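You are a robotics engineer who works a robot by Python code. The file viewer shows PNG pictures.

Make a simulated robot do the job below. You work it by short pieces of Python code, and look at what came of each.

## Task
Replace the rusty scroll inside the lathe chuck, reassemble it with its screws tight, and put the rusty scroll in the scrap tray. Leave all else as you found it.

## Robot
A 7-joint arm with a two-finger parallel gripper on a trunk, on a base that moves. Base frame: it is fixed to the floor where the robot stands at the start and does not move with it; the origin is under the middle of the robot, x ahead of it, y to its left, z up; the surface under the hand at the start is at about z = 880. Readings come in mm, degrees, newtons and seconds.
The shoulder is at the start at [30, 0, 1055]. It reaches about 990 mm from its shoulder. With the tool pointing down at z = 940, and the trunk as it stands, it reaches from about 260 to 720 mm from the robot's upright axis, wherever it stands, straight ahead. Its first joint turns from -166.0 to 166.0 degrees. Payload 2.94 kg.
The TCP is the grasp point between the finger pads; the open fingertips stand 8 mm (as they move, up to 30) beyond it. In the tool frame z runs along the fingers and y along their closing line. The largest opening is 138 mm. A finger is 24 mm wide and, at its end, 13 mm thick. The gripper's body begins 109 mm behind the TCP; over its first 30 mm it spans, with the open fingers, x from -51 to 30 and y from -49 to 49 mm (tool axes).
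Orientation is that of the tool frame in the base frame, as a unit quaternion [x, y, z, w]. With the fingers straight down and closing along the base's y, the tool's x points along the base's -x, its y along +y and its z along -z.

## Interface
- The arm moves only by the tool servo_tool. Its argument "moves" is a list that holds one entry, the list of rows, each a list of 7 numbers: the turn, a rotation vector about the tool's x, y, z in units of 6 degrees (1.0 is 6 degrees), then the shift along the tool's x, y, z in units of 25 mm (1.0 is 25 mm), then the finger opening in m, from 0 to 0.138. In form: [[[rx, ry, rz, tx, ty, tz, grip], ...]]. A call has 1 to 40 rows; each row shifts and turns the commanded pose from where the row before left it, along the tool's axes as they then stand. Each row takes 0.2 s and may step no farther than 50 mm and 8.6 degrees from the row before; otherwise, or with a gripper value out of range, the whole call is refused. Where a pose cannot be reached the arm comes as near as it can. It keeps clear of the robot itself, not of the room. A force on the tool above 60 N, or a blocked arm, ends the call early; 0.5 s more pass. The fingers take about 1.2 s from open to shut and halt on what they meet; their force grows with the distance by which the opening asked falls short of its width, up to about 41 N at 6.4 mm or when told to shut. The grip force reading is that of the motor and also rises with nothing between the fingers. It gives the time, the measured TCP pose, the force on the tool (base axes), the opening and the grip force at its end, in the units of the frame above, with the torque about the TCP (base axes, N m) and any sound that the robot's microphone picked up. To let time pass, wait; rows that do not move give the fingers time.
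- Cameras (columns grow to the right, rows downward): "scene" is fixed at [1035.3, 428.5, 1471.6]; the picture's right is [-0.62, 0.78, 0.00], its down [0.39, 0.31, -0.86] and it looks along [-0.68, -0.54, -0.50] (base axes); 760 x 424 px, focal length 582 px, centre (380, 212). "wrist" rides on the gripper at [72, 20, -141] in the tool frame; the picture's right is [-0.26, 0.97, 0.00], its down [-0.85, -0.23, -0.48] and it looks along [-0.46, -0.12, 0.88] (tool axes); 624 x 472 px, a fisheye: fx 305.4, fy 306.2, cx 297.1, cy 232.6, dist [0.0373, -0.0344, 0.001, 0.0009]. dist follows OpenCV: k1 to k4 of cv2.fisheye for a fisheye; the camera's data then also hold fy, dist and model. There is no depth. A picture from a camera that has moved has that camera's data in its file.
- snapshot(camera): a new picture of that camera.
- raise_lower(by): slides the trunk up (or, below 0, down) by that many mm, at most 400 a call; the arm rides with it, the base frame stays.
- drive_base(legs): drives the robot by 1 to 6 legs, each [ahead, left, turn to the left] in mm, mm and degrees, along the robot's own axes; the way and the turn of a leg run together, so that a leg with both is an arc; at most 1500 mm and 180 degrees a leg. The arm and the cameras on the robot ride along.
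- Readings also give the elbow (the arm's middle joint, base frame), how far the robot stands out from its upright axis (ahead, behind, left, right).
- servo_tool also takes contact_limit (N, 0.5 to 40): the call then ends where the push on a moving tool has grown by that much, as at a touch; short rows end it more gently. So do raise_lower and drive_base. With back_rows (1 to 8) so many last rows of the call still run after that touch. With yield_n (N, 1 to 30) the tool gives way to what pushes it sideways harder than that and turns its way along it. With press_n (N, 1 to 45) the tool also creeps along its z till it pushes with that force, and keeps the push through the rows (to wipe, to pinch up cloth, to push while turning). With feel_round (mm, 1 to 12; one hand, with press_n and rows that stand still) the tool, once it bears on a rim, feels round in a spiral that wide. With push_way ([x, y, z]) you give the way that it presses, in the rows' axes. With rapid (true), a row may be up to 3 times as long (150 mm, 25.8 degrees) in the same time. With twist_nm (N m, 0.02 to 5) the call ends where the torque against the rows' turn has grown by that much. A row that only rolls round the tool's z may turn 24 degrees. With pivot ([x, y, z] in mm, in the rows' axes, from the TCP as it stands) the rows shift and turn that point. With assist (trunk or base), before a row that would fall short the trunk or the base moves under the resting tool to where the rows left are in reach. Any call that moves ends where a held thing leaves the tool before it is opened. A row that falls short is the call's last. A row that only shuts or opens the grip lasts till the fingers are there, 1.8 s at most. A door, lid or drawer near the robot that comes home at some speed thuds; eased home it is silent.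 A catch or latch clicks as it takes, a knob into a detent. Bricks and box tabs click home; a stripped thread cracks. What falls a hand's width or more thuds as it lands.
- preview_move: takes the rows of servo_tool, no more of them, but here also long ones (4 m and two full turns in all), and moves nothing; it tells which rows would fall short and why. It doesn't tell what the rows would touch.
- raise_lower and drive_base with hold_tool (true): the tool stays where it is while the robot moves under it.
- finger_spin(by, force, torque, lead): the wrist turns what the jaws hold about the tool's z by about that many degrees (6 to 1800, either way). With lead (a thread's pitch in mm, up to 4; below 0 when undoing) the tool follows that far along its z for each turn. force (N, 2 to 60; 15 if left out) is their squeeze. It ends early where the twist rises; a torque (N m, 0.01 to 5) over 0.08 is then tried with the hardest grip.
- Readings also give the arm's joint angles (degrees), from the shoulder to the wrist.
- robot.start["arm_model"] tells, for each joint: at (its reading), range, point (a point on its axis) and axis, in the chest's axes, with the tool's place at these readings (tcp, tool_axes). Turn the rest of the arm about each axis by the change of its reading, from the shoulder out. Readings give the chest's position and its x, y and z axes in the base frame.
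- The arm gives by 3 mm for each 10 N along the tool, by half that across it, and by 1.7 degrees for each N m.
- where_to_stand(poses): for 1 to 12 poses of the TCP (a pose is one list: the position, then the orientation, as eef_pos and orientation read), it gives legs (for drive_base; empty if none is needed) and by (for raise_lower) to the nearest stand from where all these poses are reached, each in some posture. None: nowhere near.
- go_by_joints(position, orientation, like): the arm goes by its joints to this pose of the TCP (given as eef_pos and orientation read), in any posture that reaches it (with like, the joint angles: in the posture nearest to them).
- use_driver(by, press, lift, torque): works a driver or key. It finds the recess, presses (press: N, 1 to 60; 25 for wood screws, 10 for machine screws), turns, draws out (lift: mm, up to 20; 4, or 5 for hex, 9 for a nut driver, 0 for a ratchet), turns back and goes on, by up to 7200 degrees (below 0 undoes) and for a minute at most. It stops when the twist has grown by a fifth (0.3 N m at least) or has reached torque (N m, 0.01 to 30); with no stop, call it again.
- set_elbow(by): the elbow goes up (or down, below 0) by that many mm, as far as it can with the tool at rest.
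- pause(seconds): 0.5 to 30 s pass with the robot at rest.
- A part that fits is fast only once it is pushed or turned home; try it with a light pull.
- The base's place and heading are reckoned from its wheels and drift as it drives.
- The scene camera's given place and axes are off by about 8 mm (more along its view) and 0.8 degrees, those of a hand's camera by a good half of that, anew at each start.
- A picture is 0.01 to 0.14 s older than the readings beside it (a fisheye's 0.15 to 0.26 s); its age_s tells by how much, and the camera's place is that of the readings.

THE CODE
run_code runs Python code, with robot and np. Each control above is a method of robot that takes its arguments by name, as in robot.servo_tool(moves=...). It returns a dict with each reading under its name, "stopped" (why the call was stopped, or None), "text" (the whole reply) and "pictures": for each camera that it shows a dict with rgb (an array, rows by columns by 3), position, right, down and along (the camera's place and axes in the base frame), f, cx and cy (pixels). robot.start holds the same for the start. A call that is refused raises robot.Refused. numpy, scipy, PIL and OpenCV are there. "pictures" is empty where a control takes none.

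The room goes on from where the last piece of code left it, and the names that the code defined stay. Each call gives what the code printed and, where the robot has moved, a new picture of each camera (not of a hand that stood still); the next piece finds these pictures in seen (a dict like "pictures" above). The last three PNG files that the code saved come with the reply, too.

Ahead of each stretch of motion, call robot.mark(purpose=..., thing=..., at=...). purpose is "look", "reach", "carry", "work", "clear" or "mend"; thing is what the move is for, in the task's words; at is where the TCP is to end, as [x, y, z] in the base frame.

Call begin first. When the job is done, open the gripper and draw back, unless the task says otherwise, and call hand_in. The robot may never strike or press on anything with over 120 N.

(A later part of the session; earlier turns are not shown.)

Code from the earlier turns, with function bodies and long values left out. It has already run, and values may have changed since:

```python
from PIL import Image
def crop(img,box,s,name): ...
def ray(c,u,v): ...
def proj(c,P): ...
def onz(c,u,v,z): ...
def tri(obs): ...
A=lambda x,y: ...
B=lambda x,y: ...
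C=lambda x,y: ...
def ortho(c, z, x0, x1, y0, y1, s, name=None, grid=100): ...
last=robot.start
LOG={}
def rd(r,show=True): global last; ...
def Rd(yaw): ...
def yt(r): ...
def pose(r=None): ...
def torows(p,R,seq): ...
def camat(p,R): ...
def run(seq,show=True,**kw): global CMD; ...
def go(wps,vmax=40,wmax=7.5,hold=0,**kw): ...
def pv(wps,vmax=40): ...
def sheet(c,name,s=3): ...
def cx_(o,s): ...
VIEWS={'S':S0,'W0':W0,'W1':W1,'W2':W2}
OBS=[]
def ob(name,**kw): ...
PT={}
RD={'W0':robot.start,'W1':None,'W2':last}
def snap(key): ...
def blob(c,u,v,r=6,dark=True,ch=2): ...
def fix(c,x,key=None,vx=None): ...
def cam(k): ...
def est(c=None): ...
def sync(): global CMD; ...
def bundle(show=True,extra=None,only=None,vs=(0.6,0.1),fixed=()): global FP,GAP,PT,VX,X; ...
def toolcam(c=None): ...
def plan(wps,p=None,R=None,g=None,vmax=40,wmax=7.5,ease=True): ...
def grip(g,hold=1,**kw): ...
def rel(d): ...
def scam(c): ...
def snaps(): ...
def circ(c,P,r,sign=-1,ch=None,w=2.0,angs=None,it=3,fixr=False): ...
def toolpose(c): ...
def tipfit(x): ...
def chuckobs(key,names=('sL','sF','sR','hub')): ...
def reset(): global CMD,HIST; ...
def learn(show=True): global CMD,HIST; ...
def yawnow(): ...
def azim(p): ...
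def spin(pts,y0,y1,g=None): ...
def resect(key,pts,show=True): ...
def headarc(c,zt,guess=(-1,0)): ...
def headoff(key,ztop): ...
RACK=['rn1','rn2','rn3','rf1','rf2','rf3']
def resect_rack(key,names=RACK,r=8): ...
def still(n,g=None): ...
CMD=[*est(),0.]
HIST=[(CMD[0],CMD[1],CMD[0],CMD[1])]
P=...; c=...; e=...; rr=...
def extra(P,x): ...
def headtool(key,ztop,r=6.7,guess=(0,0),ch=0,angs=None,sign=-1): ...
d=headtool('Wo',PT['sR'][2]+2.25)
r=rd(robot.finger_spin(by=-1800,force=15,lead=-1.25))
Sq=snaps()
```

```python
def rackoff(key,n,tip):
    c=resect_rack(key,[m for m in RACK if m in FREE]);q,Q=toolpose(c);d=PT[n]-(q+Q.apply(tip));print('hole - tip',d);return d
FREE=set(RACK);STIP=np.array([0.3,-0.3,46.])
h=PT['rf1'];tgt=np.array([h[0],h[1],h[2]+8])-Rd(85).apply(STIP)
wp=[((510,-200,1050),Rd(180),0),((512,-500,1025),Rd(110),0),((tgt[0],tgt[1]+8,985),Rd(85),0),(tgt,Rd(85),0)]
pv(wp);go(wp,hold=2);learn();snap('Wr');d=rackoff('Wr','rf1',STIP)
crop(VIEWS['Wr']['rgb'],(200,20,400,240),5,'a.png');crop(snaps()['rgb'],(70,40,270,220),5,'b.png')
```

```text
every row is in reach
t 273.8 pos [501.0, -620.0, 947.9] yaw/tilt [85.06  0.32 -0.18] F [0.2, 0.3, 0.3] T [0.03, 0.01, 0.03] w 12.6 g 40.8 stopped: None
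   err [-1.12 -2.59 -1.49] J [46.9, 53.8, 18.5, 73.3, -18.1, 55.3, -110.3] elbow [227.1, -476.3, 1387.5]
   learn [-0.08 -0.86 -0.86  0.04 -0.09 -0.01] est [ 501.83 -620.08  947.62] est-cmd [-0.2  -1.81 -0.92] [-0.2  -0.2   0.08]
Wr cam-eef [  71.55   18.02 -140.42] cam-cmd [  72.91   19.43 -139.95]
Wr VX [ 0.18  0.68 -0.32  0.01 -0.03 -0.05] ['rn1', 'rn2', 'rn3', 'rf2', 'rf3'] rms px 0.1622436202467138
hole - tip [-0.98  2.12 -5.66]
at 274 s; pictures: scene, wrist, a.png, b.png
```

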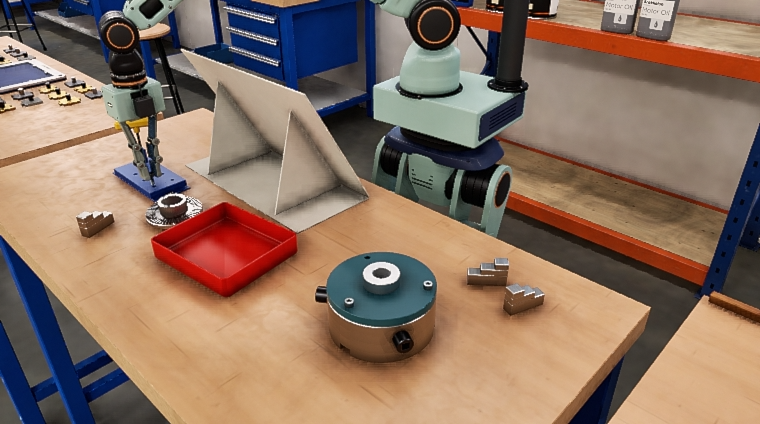

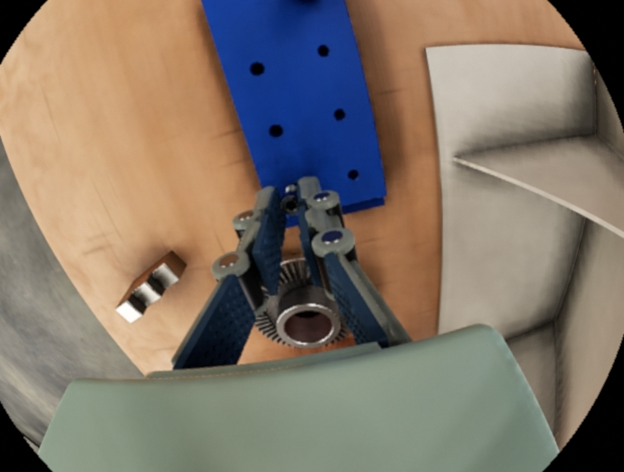

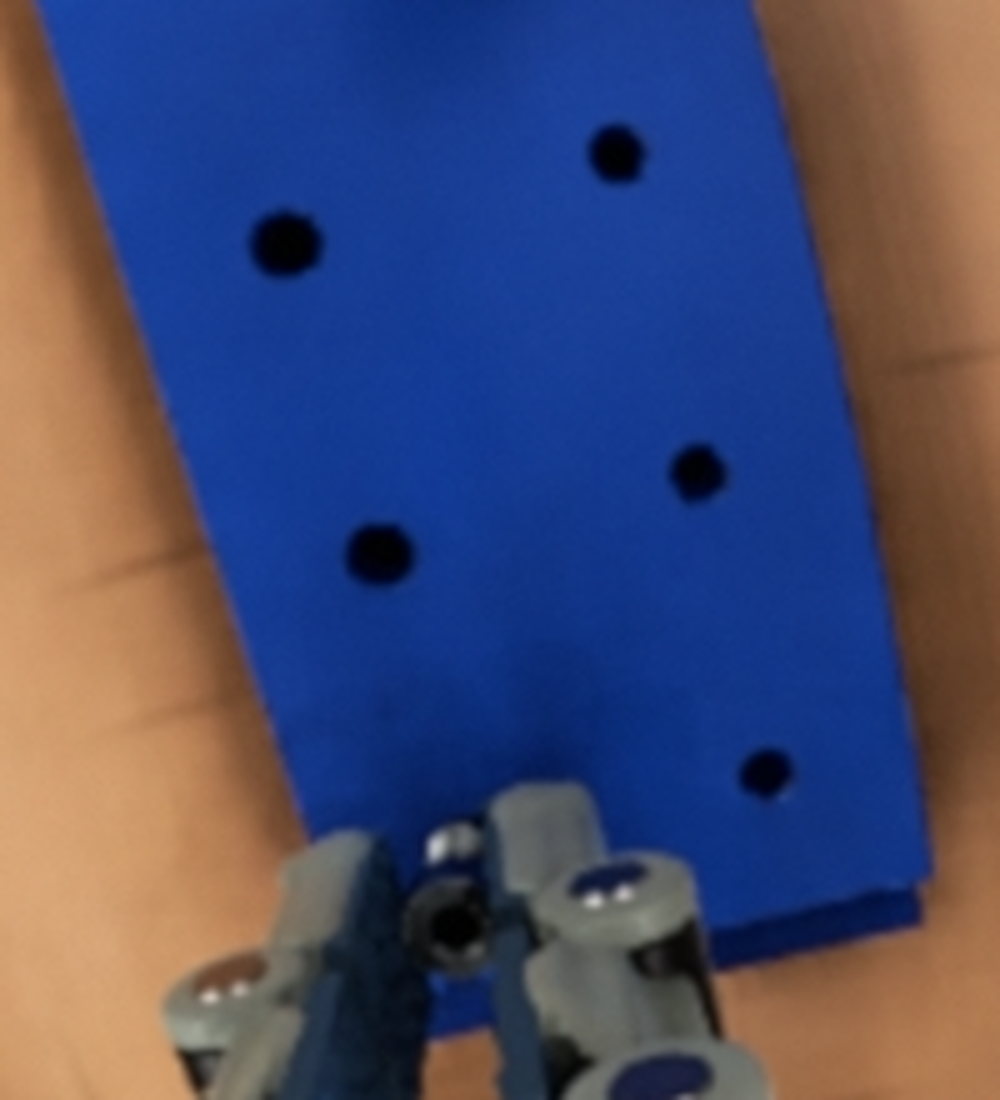

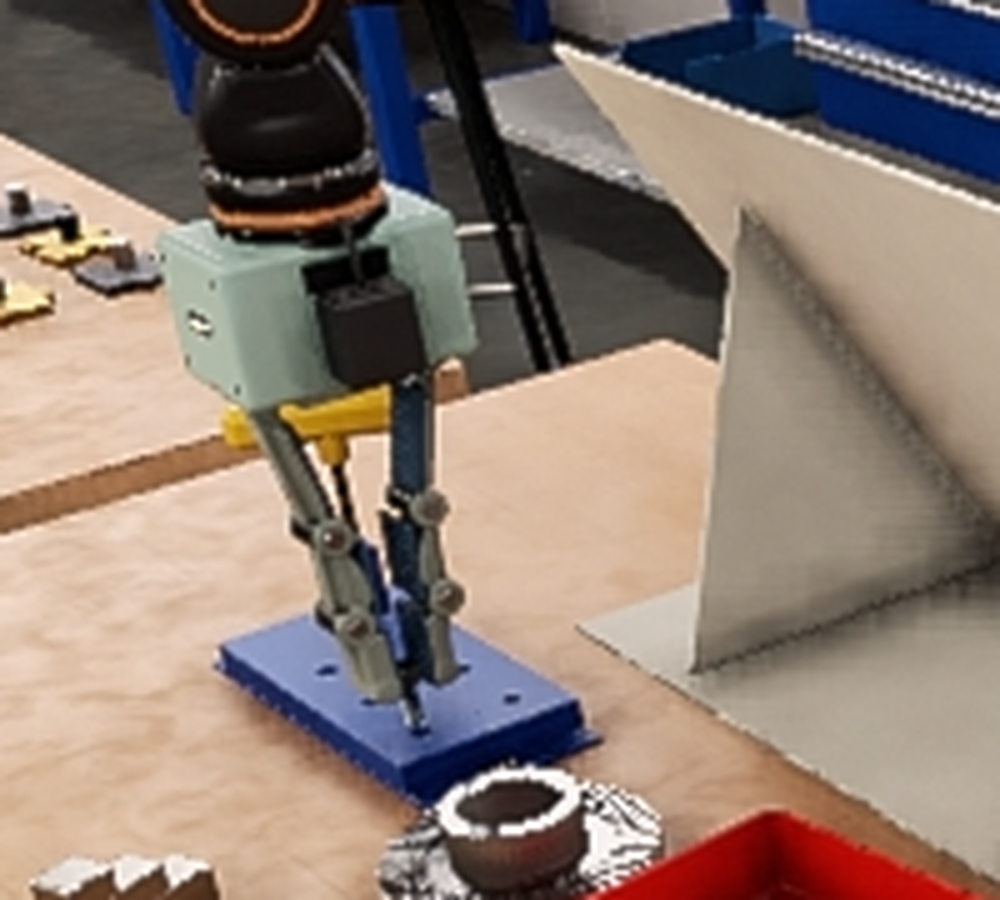

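```python
def rackoff(key,n,tip,r=11):
    c=resect_rack(key,[m for m in RACK if m in FREE and m!=n],r=r);q,Q=toolpose(c);d=PT[n]-(q+Q.apply(tip));print('hole - tip',d,'true-cmd',q-CMD[0]);return d
d=rackoff('Wr','rf1',STIP)
rd(robot.pause(seconds=0.8));snap('Ws');d=rackoff('Ws','rf1',STIP)
```

```text
Wr VX [ 0.18  0.67 -0.4   0.02 -0.03 -0.05] ['rn1', 'rn2', 'rn3', 'rf2', 'rf3'] rms px 0.1482001256964699
hole - tip [-0.97  2.12 -5.59] true-cmd [ 0.83 -1.16 -1.56]
t 274.6 pos [501.2, -619.7, 948.1] yaw/tilt [85.22  0.16 -0.17] F [0.8, 0.3, 0.3] T [-0.01, 0.02, -0.01] w 12.6 g 41.1 stopped: None
Ws cam-eef [  71.61   18.51 -140.46] cam-cmd [  72.68   19.15 -140.25]
Ws VX [ 0.33  0.33 -0.1  -0.   -0.04 -0.04] ['rn1', 'rn2', 'rn3', 'rf2', 'rf3'] rms px 0.10488984509526707
hole - tip [-1.39  2.2  -6.21] true-cmd [ 1.24 -1.24 -0.94]
at 275 s; pictures: scene, wrist
```

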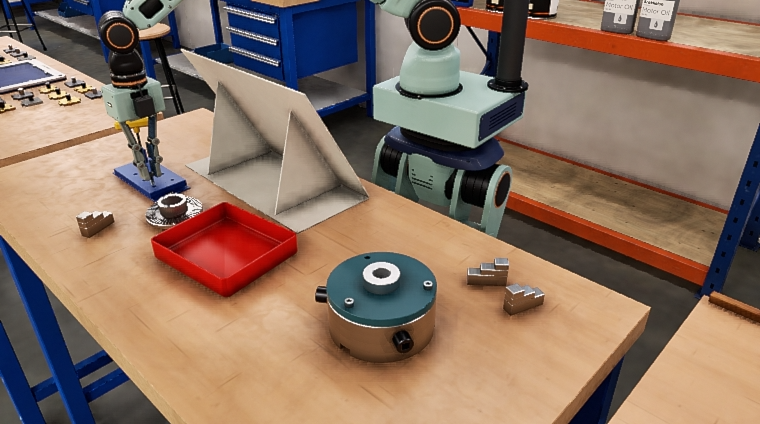

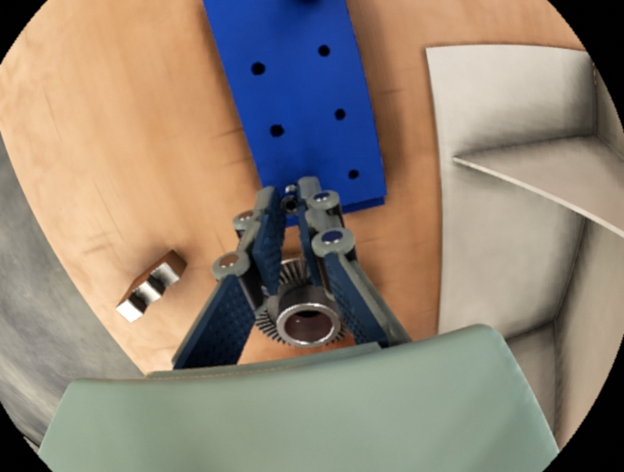

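```python
def insert(offfn,depth,g=0,tol=0.45,gain=0.75,limit=3,gap=2.0,n=2):
    "correct over the hole from the pictures while closing in, then go in by depth; returns the last reply"
    d=offfn()
    for i in range(n):
        if np.hypot(*d[:2])<tol: break
        dz=min(0,(d[2]+gap)*(0.6 if i==0 else 1))
        go([(rel([gain*d[0],gain*d[1],dz]),None,g)],hold=1,show=False);d=offfn()
    c=d[:2]*0.5 if np.hypot(*d[:2])>=tol else np.zeros(2)
    z1=d[2]-depth
    seq=plan([(rel([c[0],c[1],min(0,d[2]+1.0)]),None,g),(rel([c[0],c[1],d[2]-3]),None,g)],vmax=2.5,ease=False)
    seq+=plan([(rel([c[0],c[1],z1]),None,g)],p=seq[-1][0],R=seq[-1][1],vmax=4.5,ease=False)
    return run(seq,contact_limit=limit)
NV=[0]
def nsnap():
    NV[0]+=1;k='V%d'%NV[0]
    c=robot.snapshot(camera='wrist')['pictures']['wrist']; VIEWS[k]=c; RD[k]=last; LOG[k]=(CMD[0].copy(),CMD[1],CMD[2]);return k
r=insert(lambda:rackoff(nsnap(),'rf1',STIP),depth=12)
```

```text
V1 VX [ 0.33  0.33 -0.09 -0.   -0.04 -0.04] ['rn1', 'rn2', 'rn3', 'rf2', 'rf3'] rms px 0.10345548836242316
hole - tip [-1.39  2.2  -6.21] true-cmd [ 1.24 -1.25 -0.94]
V2 VX [ 0.64  0.8  -0.96  0.03 -0.06 -0.06] ['rn1', 'rn2', 'rn3', 'rf2', 'rf3'] rms px 0.15602973560159306
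hole - tip [-0.84 -0.13 -3.91] true-cmd [ 1.64 -0.58 -0.71]
V3 VX [ 0.23  1.12 -0.06  0.04 -0.03  0.02] ['rn1', 'rn2', 'rn3', 'rf2', 'rf3'] rms px 0.19164829656361088
hole - tip [ 0.13 -0.27 -3.51] true-cmd [ 1.36 -0.43  0.81]
t 277.6 pos [501.3, -617.0, 930.1] yaw/tilt [85.22 -0.08  0.08] F [-0.5, -0.8, 0.7] T [-0.05, -0.01, 0.02] w 12.6 g 40.5 stopped: stopped in row 5: the force on the tool changed by as much as was asked; the commanded pose now lies on the row's line, as far along as the tool got
time: 277.6
eef_pos: [501.3, -617.0, 930.1]
orientation: [-0.677, 0.736, 0.001, 0.0]
contact_force: [-0.5, -0.8, 0.7]
ft_torque: [-0.05, -0.01, 0.02]
width: 12.6
grip_force: 40.5
joint angles: [46.6, 55.3, 18.1, 73.6, -18.4, 54.0, -110.0]
elbow: [233.1, -478.4, 1383.2]
joints allow a turn about the tool's z of: [320.0, -80.0]
trunk travel left (down, up): [-424.0, 29.0]
robot x, y, heading: [-25.4, -257.0, 0.2]
stands out: [573.0, 283.0, 283.0, 454.0]
chest position: [-24.0, -258.5, 1203.9]
chest axes: [[1.0, 0.0022, 0.0001], [-0.0022, 1.0, 0.0], [-0.0001, 0.0, 1.0]]
stopped in row 5: the force on the tool changed by as much as was asked; the commanded pose now lies on the row's line, as far along as the tool got
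at 278 s; pictures: scene, wrist
```

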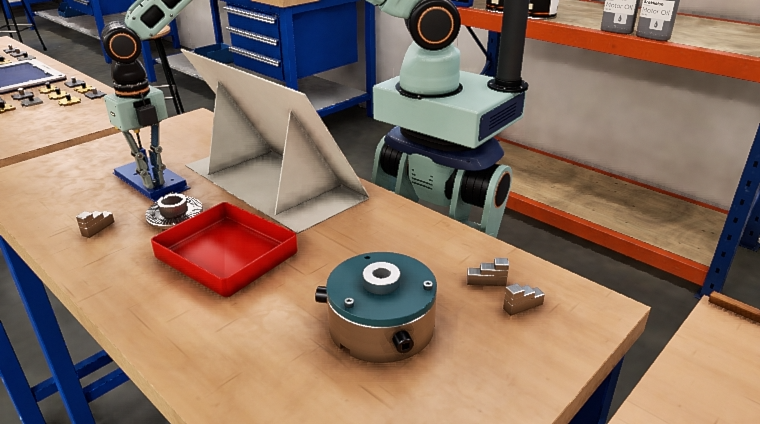

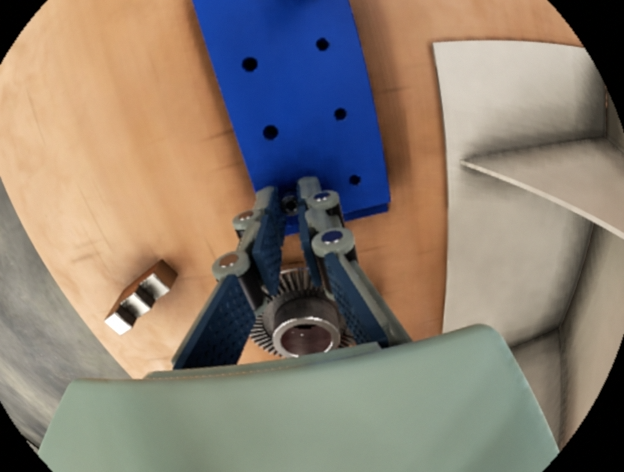

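```python
RACKPOSE={}
def rackrelease(n,g=24):
    global CMD,HIST
    CMD[2]=0.;reset();k=nsnap();c=resect_rack(k,[m for m in RACK if m in FREE and m!=n],r=12);RACKPOSE[n]=toolpose(c);print('released at',RACKPOSE[n][0],CMD[0])
    FREE.discard(n)
    robot.mark(purpose='clear',thing='part in the rack',at=rel([0,0,40]).round(1).tolist())
    run([(CMD[0],CMD[1],g)],show=False)
rackrelease('rf1')
s=PT['sF2'];robot.mark(purpose='reach',thing='cover screw 2',at=[592,17.4,990.5])
wp=[(rel([0,0,45]),None,24),((530,-500,1030),Rd(75),24),((575,-200,1045),Rd(35),24),((s[0],s[1]-15,1035),Rd(-15),24),((s[0],s[1],1008),Rd(-15),24)]
go(wp,hold=1);learn();k=nsnap();d=headtool(k,s[2])
crop(VIEWS[k]['rgb'],(220,120,380,280),6,'a.png');crop(snaps()['rgb'],(100,130,210,215),9,'b.png')
```

```text
V4 VX [ 0.83  1.11  0.36  0.02 -0.07  0.07] ['rn1', 'rn2', 'rn3', 'rf2', 'rf3'] rms px 0.18854836989717372
released at [ 501.8  -616.66  929.44] [ 501.04 -617.39  929.57]
t 282.8 pos [593.9, 18.5, 1007.4] yaw/tilt [-15.17   0.21  -0.14] F [0.0, -0.3, 0.0] T [0.01, -0.03, 0.02] w 23.5 g 0.0 stopped: None
   err [ 1.79  1.08 -0.6 ] J [-24.8, 54.4, 0.9, 58.8, -1.0, 66.7, 41.1] elbow [290.0, -126.9, 1386.5]
   learn [ 1.04  0.45 -0.54 -0.08 -0.11 -0.09] est [ 593.3    18.38 1007.59] est-cmd [0.15 0.5  0.12] [-0.1  -0.11 -0.06]
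head in tool [ 1.81 -1.39 41.4 ] r 6.67 e 0.14 -> move [-2.11 -0.87 -0.  ]
at 283 s; pictures: scene, wrist, a.png, b.png
```

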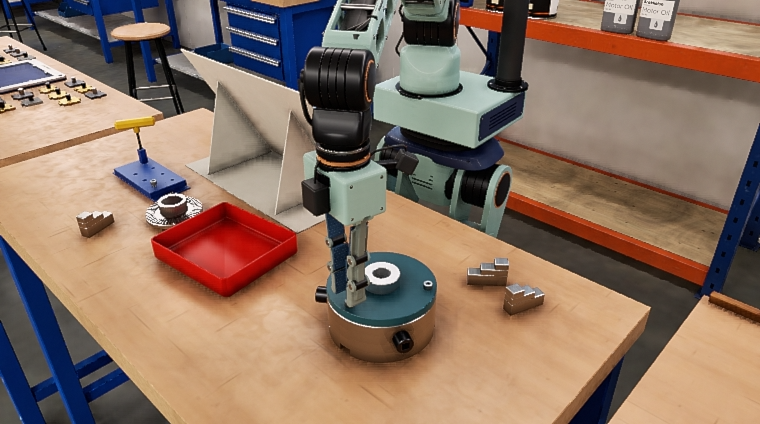

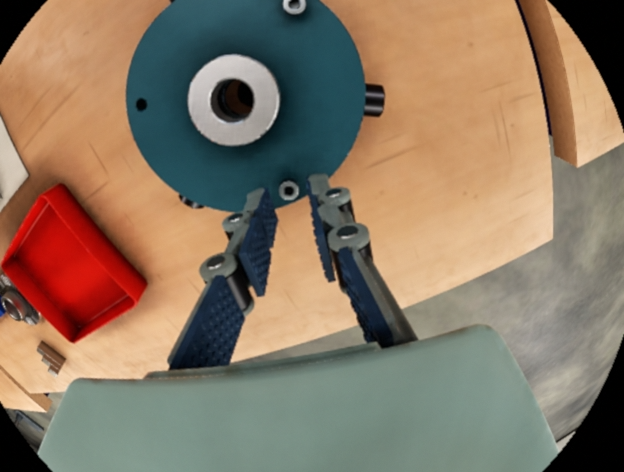

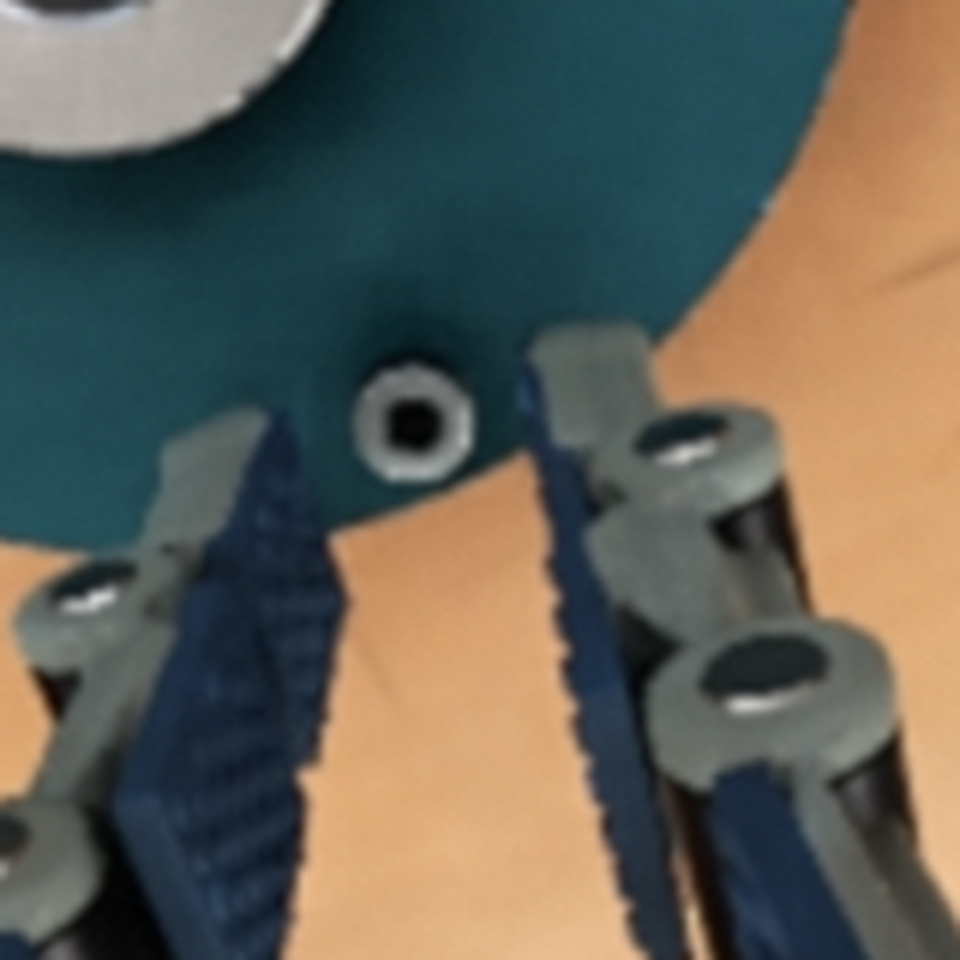

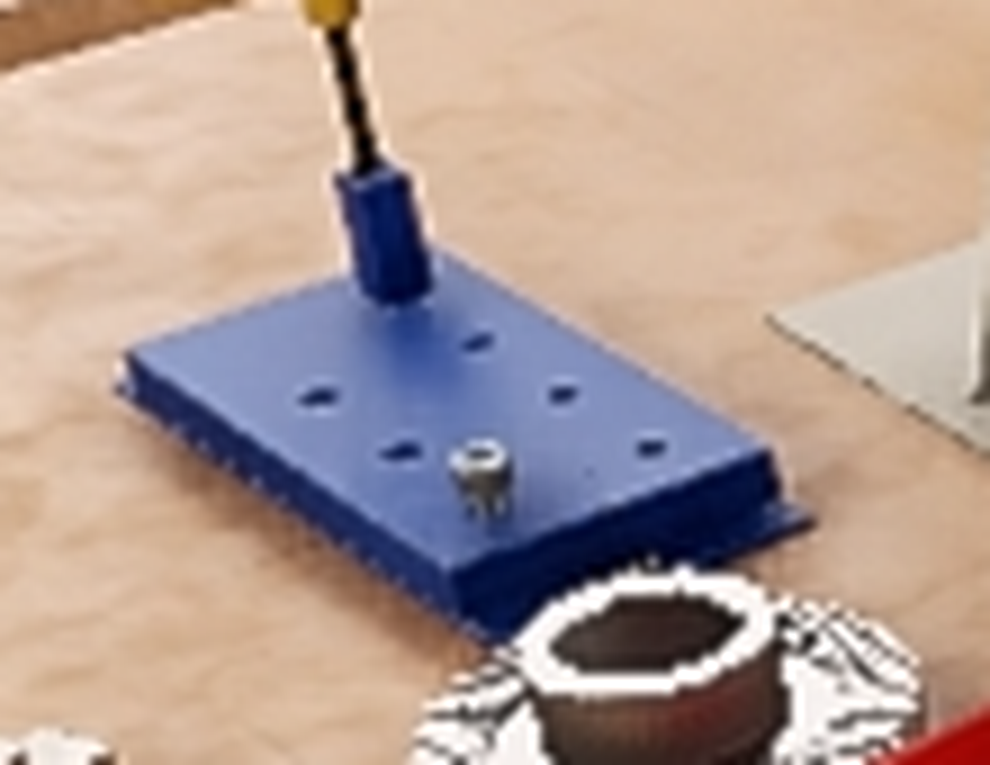

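```python
def unscrew(name,s,d,z=990.6):
    go([(np.r_[CMD[0][:2]+0.75*d[:2],z],None,24)],vmax=10,hold=1);d=headtool(nsnap(),s[2])
    robot.mark(purpose='work',thing=name,at=[round(float(s[0]),1),round(float(s[1]),1),998])
    if np.hypot(*d[:2])>1.1: go([(rel(0.7*d),None,24)])
    r=rd(robot.finger_spin(by=-1800,force=15,lead=-1.25));print(r['text'].split('chest axes')[1]);return r
r=unscrew('cover screw 2',s,d)
k=nsnap();crop(VIEWS[k]['rgb'],(220,120,380,280),6,'a.png');crop(snaps()['rgb'],(310,240,390,330),9,'b.png')
```

```text
t 283.8 pos [591.9, 19.1, 991.0] yaw/tilt [-15.06   0.23  -0.03] F [-0.2, -0.4, -0.8] T [0.01, 0.04, 0.02] w 23.5 g 0.0 stopped: None
   err [0.33 1.88 0.4 ] J [-24.9, 55.3, 1.0, 59.7, -1.0, 64.9, 41.1] elbow [292.6, -123.1, 1379.6]
head in tool [ 1.29 -1.45 25.16] r 6.57 e 0.09 -> move [-1.62 -1.07 -0.  ]
t 284.2 pos [591.2, 17.2, 991.5] yaw/tilt [-15.06   0.23  -0.03] F [-0.5, 0.3, 0.0] T [0.03, 0.0, -0.01] w 23.5 g 0.1 stopped: None
   err [0.77 0.72 0.9 ] J [-24.7, 54.9, 1.0, 60.5, -1.0, 64.5, 40.9] elbow [290.5, -127.5, 1382.8]
t 352.7 pos [592.0, 16.1, 995.6] yaw/tilt [-164.71    0.42    0.29] F [-0.7, -0.4, -0.7] T [0.03, -0.01, 0.0] w 19.5 g 0.1 stopped: None
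: [[1.0, 0.0022, 0.0], [-0.0022, 1.0, 0.0], [0.0, 0.0, 1.0]]
fingers rolled: -1110.0
strokes: 7
at 353 s; pictures: scene, wrist, a.png, b.png
```

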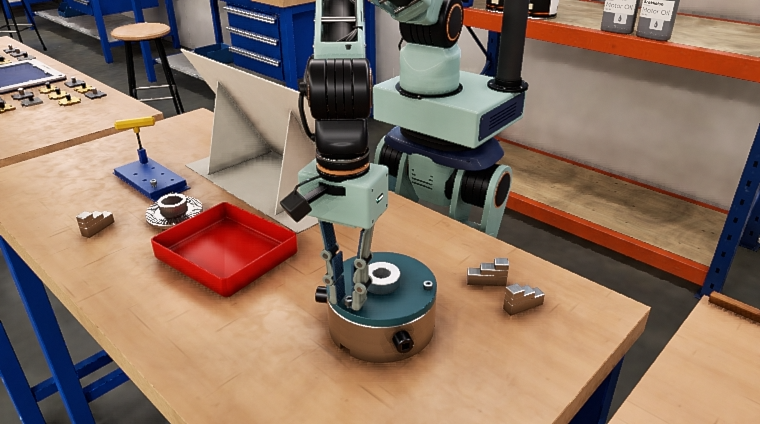

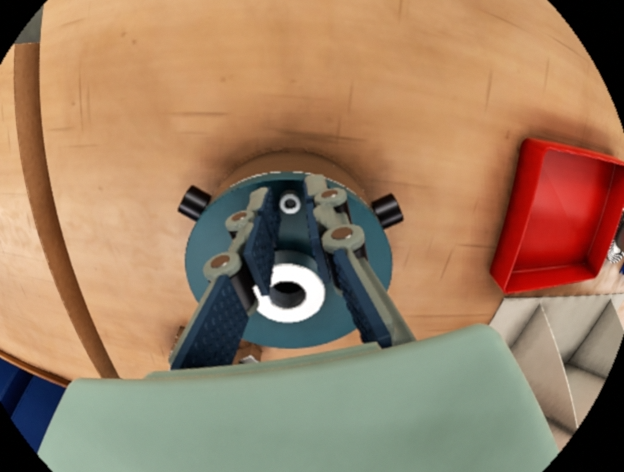

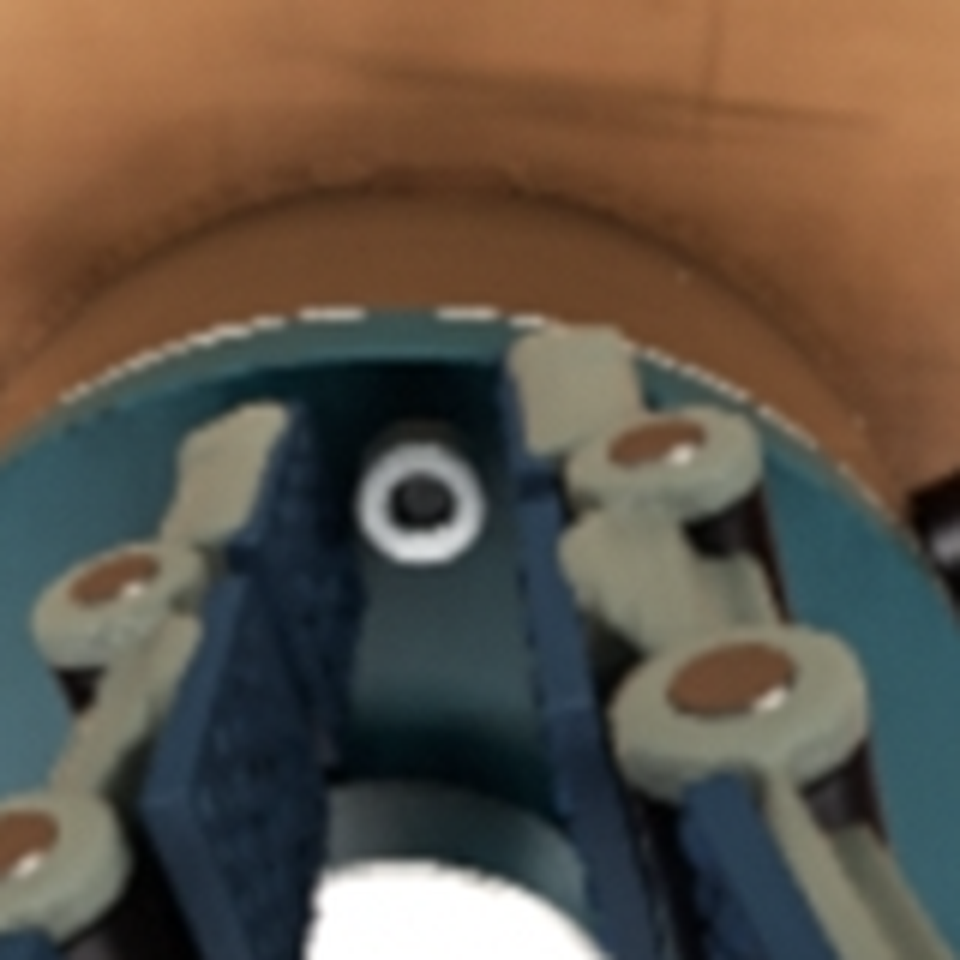

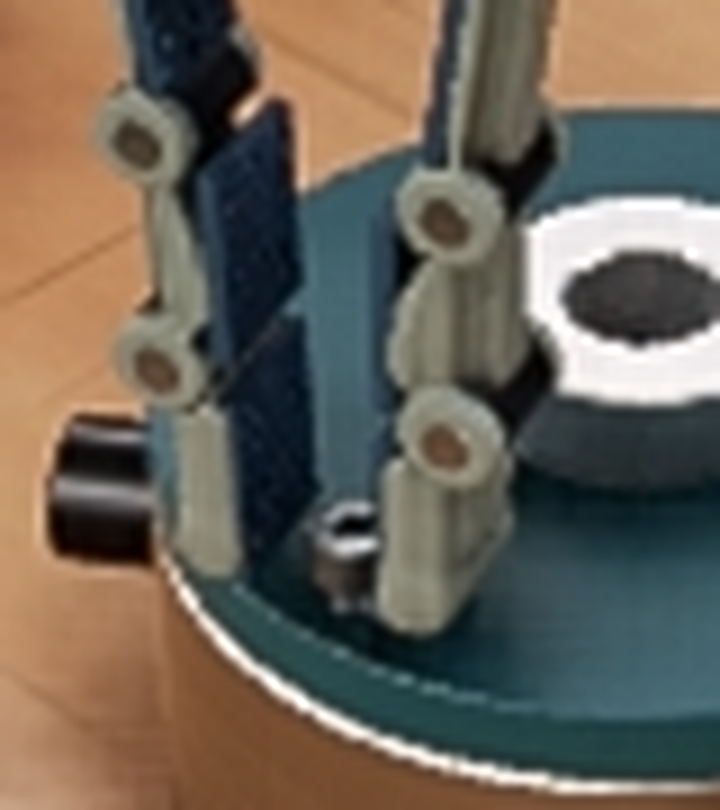

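```python
CMD[2]=19.5;reset()
go([(rel([0,0,-2.5]),None,19.5)])
r=rd(robot.finger_spin(by=-900,force=15,lead=-1.25));print(r['text'].split('chest axes')[1])
k=nsnap();crop(VIEWS[k]['rgb'],(220,120,380,280),6,'a.png');crop(snaps()['rgb'],(310,240,390,330),9,'b.png')
```

```text
t 353.2 pos [591.6, 15.3, 993.6] yaw/tilt [-164.71    0.42    0.29] F [0.3, 0.2, 0.2] T [0.01, 0.0, 0.0] w 19.5 g 0.1 stopped: None
   err [-0.98 -1.04  0.75] J [-7.9, 59.3, 36.1, 60.9, -33.0, 68.5, -153.7] elbow [323.5, -194.2, 1363.5]
t 368.3 pos [590.9, 17.4, 997.7] yaw/tilt [-164.6     0.33    0.16] F [-0.4, 0.9, -0.2] T [-0.03, 0.03, -0.05] w 13.0 g 40.7 stopped: it has come off its thread and is still held
: [[1.0, 0.0022, 0.0], [-0.0022, 1.0, 0.0], [0.0, 0.0, 1.0]]
fingers rolled: -180.0
strokes: 2
stopped: it has come off its thread and is still held
at 368 s; pictures: scene, wrist, a.png, b.png
```

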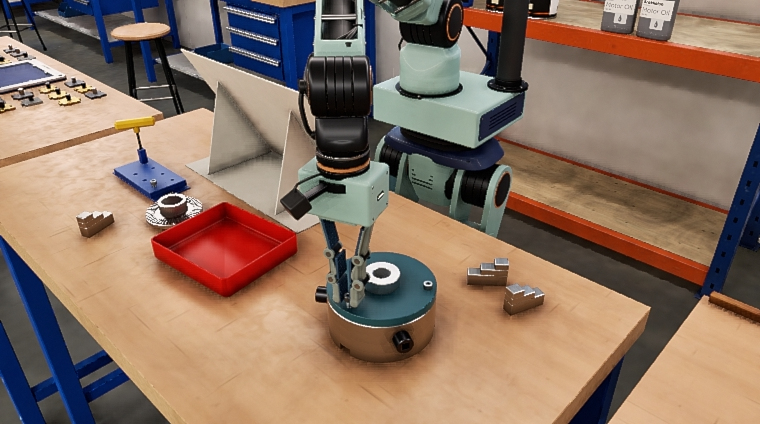

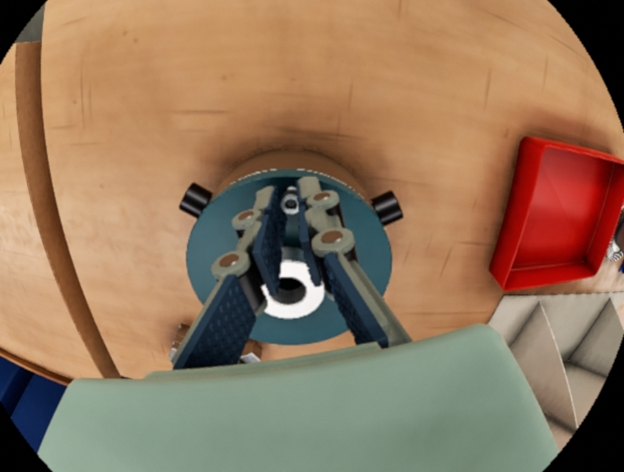

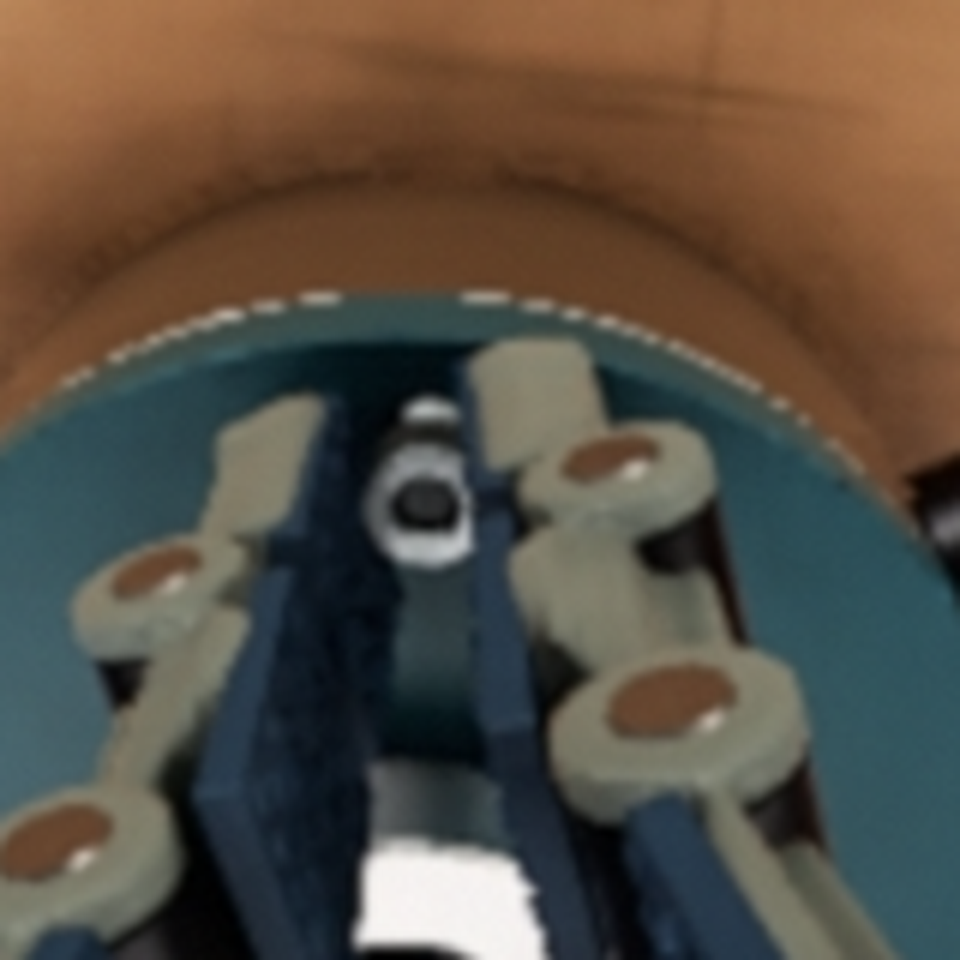

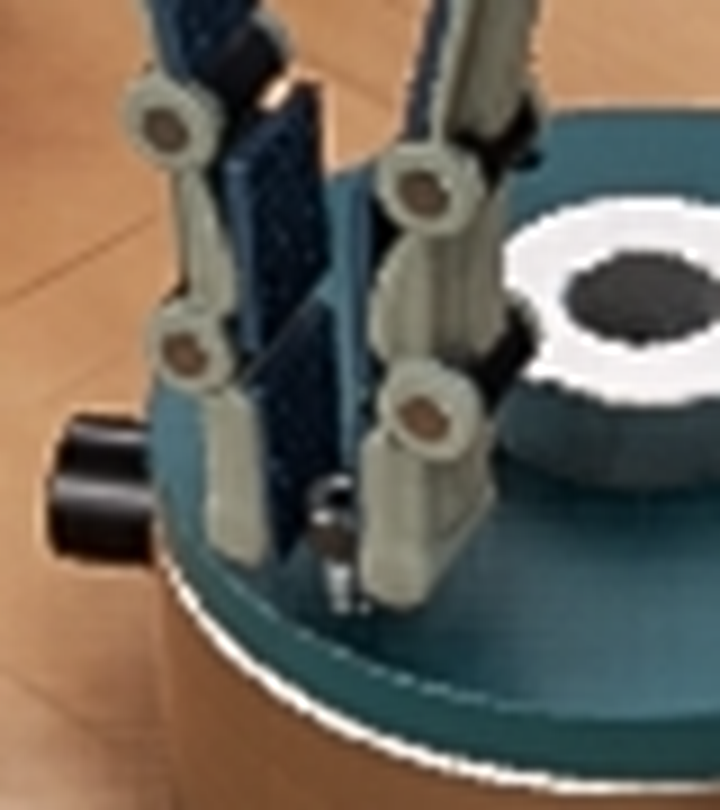

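```python
def torack(name,n,tip,yaw=85,lift=16):
    global CMD
    CMD[2]=0.;reset();h=PT[n];tgt=np.array([h[0],h[1]+1,h[2]+9])-Rd(yaw).apply(tip)
    robot.mark(purpose='carry',thing=name+' to the rack',at=[round(float(h[0]),1),round(float(h[1]),1),931])
    up=CMD[0]+CMD[1].apply([0,0,-lift]);y0=yawnow()%360
    seq=plan([(up,None,0)],vmax=9,ease=False)
    wp=[((up[0],up[1]-12,1040),None,0),((max(515,(up[0]+510)/2),-200,1050),Rd(y0+(yaw-y0)*0.33),0),((512,-500,1025),Rd(y0+(yaw-y0)*0.8),0),((tgt[0],tgt[1]+8,985),Rd(yaw),0),(tgt,Rd(yaw),0)]
    seq+=plan(wp,p=up,R=CMD[1]);seq+=[seq[-1]]*1
    r=run(seq)
    if not r['stopped']: learn()
    return r
def showheld(k,zh,zt,name='a.png'):
    ct=toolcam(VIEWS[k]);a=ortho(ct,zh,-16,16,-12,12,20,None,4);b=ortho(ct,zt,-16,16,-12,12,20,None,4)
    Image.fromarray(np.hstack([a,b])).save(name)
STIP=np.array([0.3,-0.3,48.])
r=torack('cover screw 2','rf2',STIP);k=nsnap();showheld(k,23.5,48);showheld('Wq',21.5,46,'b.png');d=rackoff(k,'rf2',STIP)
```

```text
t 373.3 pos [497.1, -658.9, 952.2] yaw/tilt [85.06  0.15 -0.17] F [0.5, 0.1, -0.5] T [-0.02, -0.02, 0.01] w 13.0 g 41.4 stopped: None
   err [-1.52 -0.83 -0.2 ] J [45.2, 55.9, 10.9, 66.4, -10.6, 58.5, -118.4] elbow [236.1, -475.1, 1380.1]
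   learn [-0.64 -0.53 -0.01 -0.02 -0.08 -0.03] est [ 497.64 -659.17  952.22] est-cmd [-0.33 -0.57 -0.16] [-0.08 -0.08  0.09]
V9 VX [ 0.03  0.85 -0.9  -0.04 -0.01 -0.07] ['rn1', 'rn2', 'rn3', 'rf3'] rms px 0.15742195723878682
hole - tip [ 0.12 -0.44 -7.99] true-cmd [ 0.37  0.04 -1.  ]
at 373 s; pictures: scene, wrist, a.png, b.png
```

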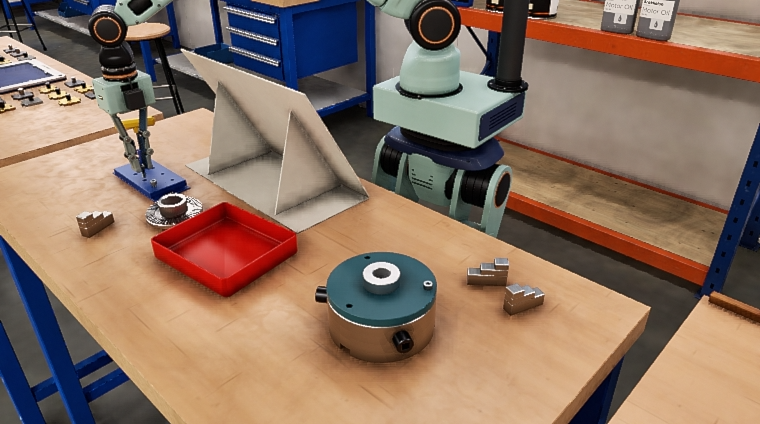

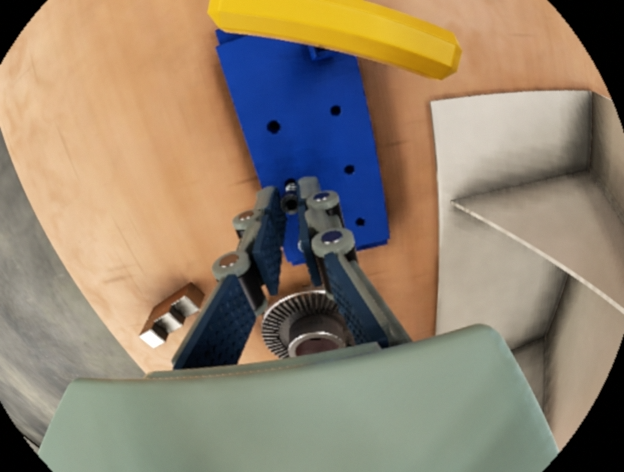

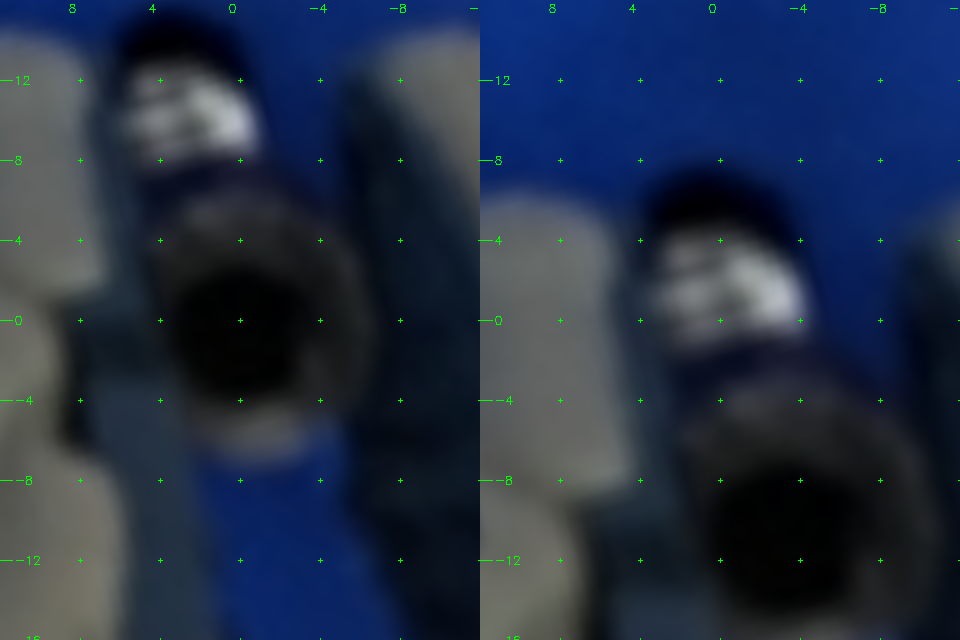

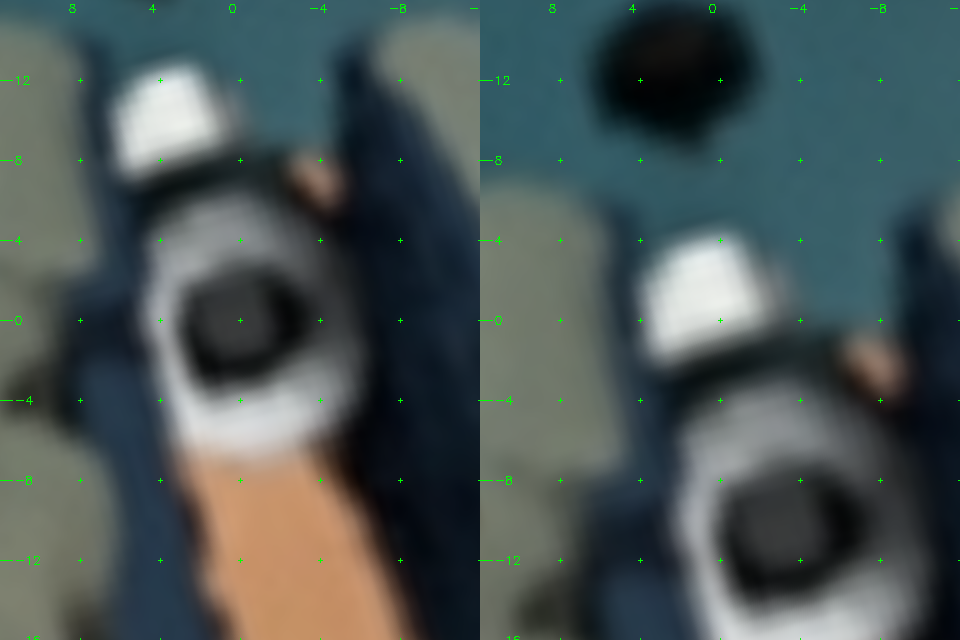

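```python
STIP=np.array([0.5,-0.3,48.])
def park(n,tip,depth=11.0):
    r=insert(lambda:rackoff(nsnap(),n,tip),depth=depth,tol=0.55)
    zt=est()[0][2]-tip[2];print('tip below top by',PT[n][2]-zt)
    if PT[n][2]-zt<4:
        r=rd(robot.servo_tool(moves=still(3,0),press_n=4,feel_round=2.5));print(r['text'].split('elbow')[1]);CMD[0],CMD[1]=pose()
        zt=est()[0][2]-tip[2];print('tip below top by',PT[n][2]-zt)
    return PT[n][2]-zt>6
if park('rf2',STIP):
    rackrelease('rf2')
    s=PT['sL']+[0,0,.75];robot.mark(purpose='reach',thing='cover screw 3',at=[493.2,80,990.5])
    wp=[(rel([0,0,45]),None,24),((530,-540,1030),Rd(80),24),((530,-150,1045),Rd(35),24),((s[0],s[1]-15,1035),Rd(-5),24),((s[0]-0.5,s[1]-1,1008),Rd(-5),24)]
    go(wp,hold=1);learn();k=nsnap();d=headtool(k,s[2])
    crop(VIEWS[k]['rgb'],(220,120,380,280),6,'a.png')
crop(snaps()['rgb'],(100,130,210,215),9,'b.png')
```

```text
V10 VX [ 0.03  0.85 -0.9  -0.04 -0.01 -0.07] ['rn1', 'rn2', 'rn3', 'rf3'] rms px 0.15621459117235806
hole - tip [ 0.15 -0.24 -7.99] true-cmd [ 0.37  0.04 -1.  ]
t 375.2 pos [495.7, -659.0, 933.7] yaw/tilt [85.06  0.16 -0.01] F [-0.4, 0.3, -0.2] T [-0.02, 0.02, 0.01] w 13.0 g 40.8 stopped: None
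   err [-2.27 -0.4   0.31] J [45.1, 57.5, 10.7, 66.6, -10.8, 56.7, -118.3] elbow [237.7, -483.4, 1366.2]
tip below top by 10.59420054691168
V11 VX [ 1.18  0.89  0.04  0.05 -0.06 -0.03] ['rn1', 'rn2', 'rn3', 'rf3'] rms px 0.14195610410374412
released at [ 497.91 -658.25  932.07] [ 496.18 -659.18  932.8 ]
t 380.7 pos [494.1, 81.4, 1008.7] yaw/tilt [-5.16  0.11 -0.12] F [-0.1, -0.6, 0.3] T [-0.01, -0.02, -0.02] w 23.5 g 0.0 stopped: None
   err [1.43 2.38 0.7 ] J [-35.7, 44.8, -1.4, 76.9, 1.0, 58.3, 39.6] elbow [234.6, -97.6, 1435.4]
   learn [ 1.15  1.28 -0.09 -0.03 -0.05 -0.09] est [ 493.84   81.53 1008.2 ] est-cmd [0.01 1.24 0.29] [-0.11 -0.05 -0.09]
head in tool [ 1.47 -1.02 42.02] r 6.69 e 0.11 -> move [-1.56 -0.89 -0.  ]
at 381 s; pictures: scene, wrist, a.png, b.png
```

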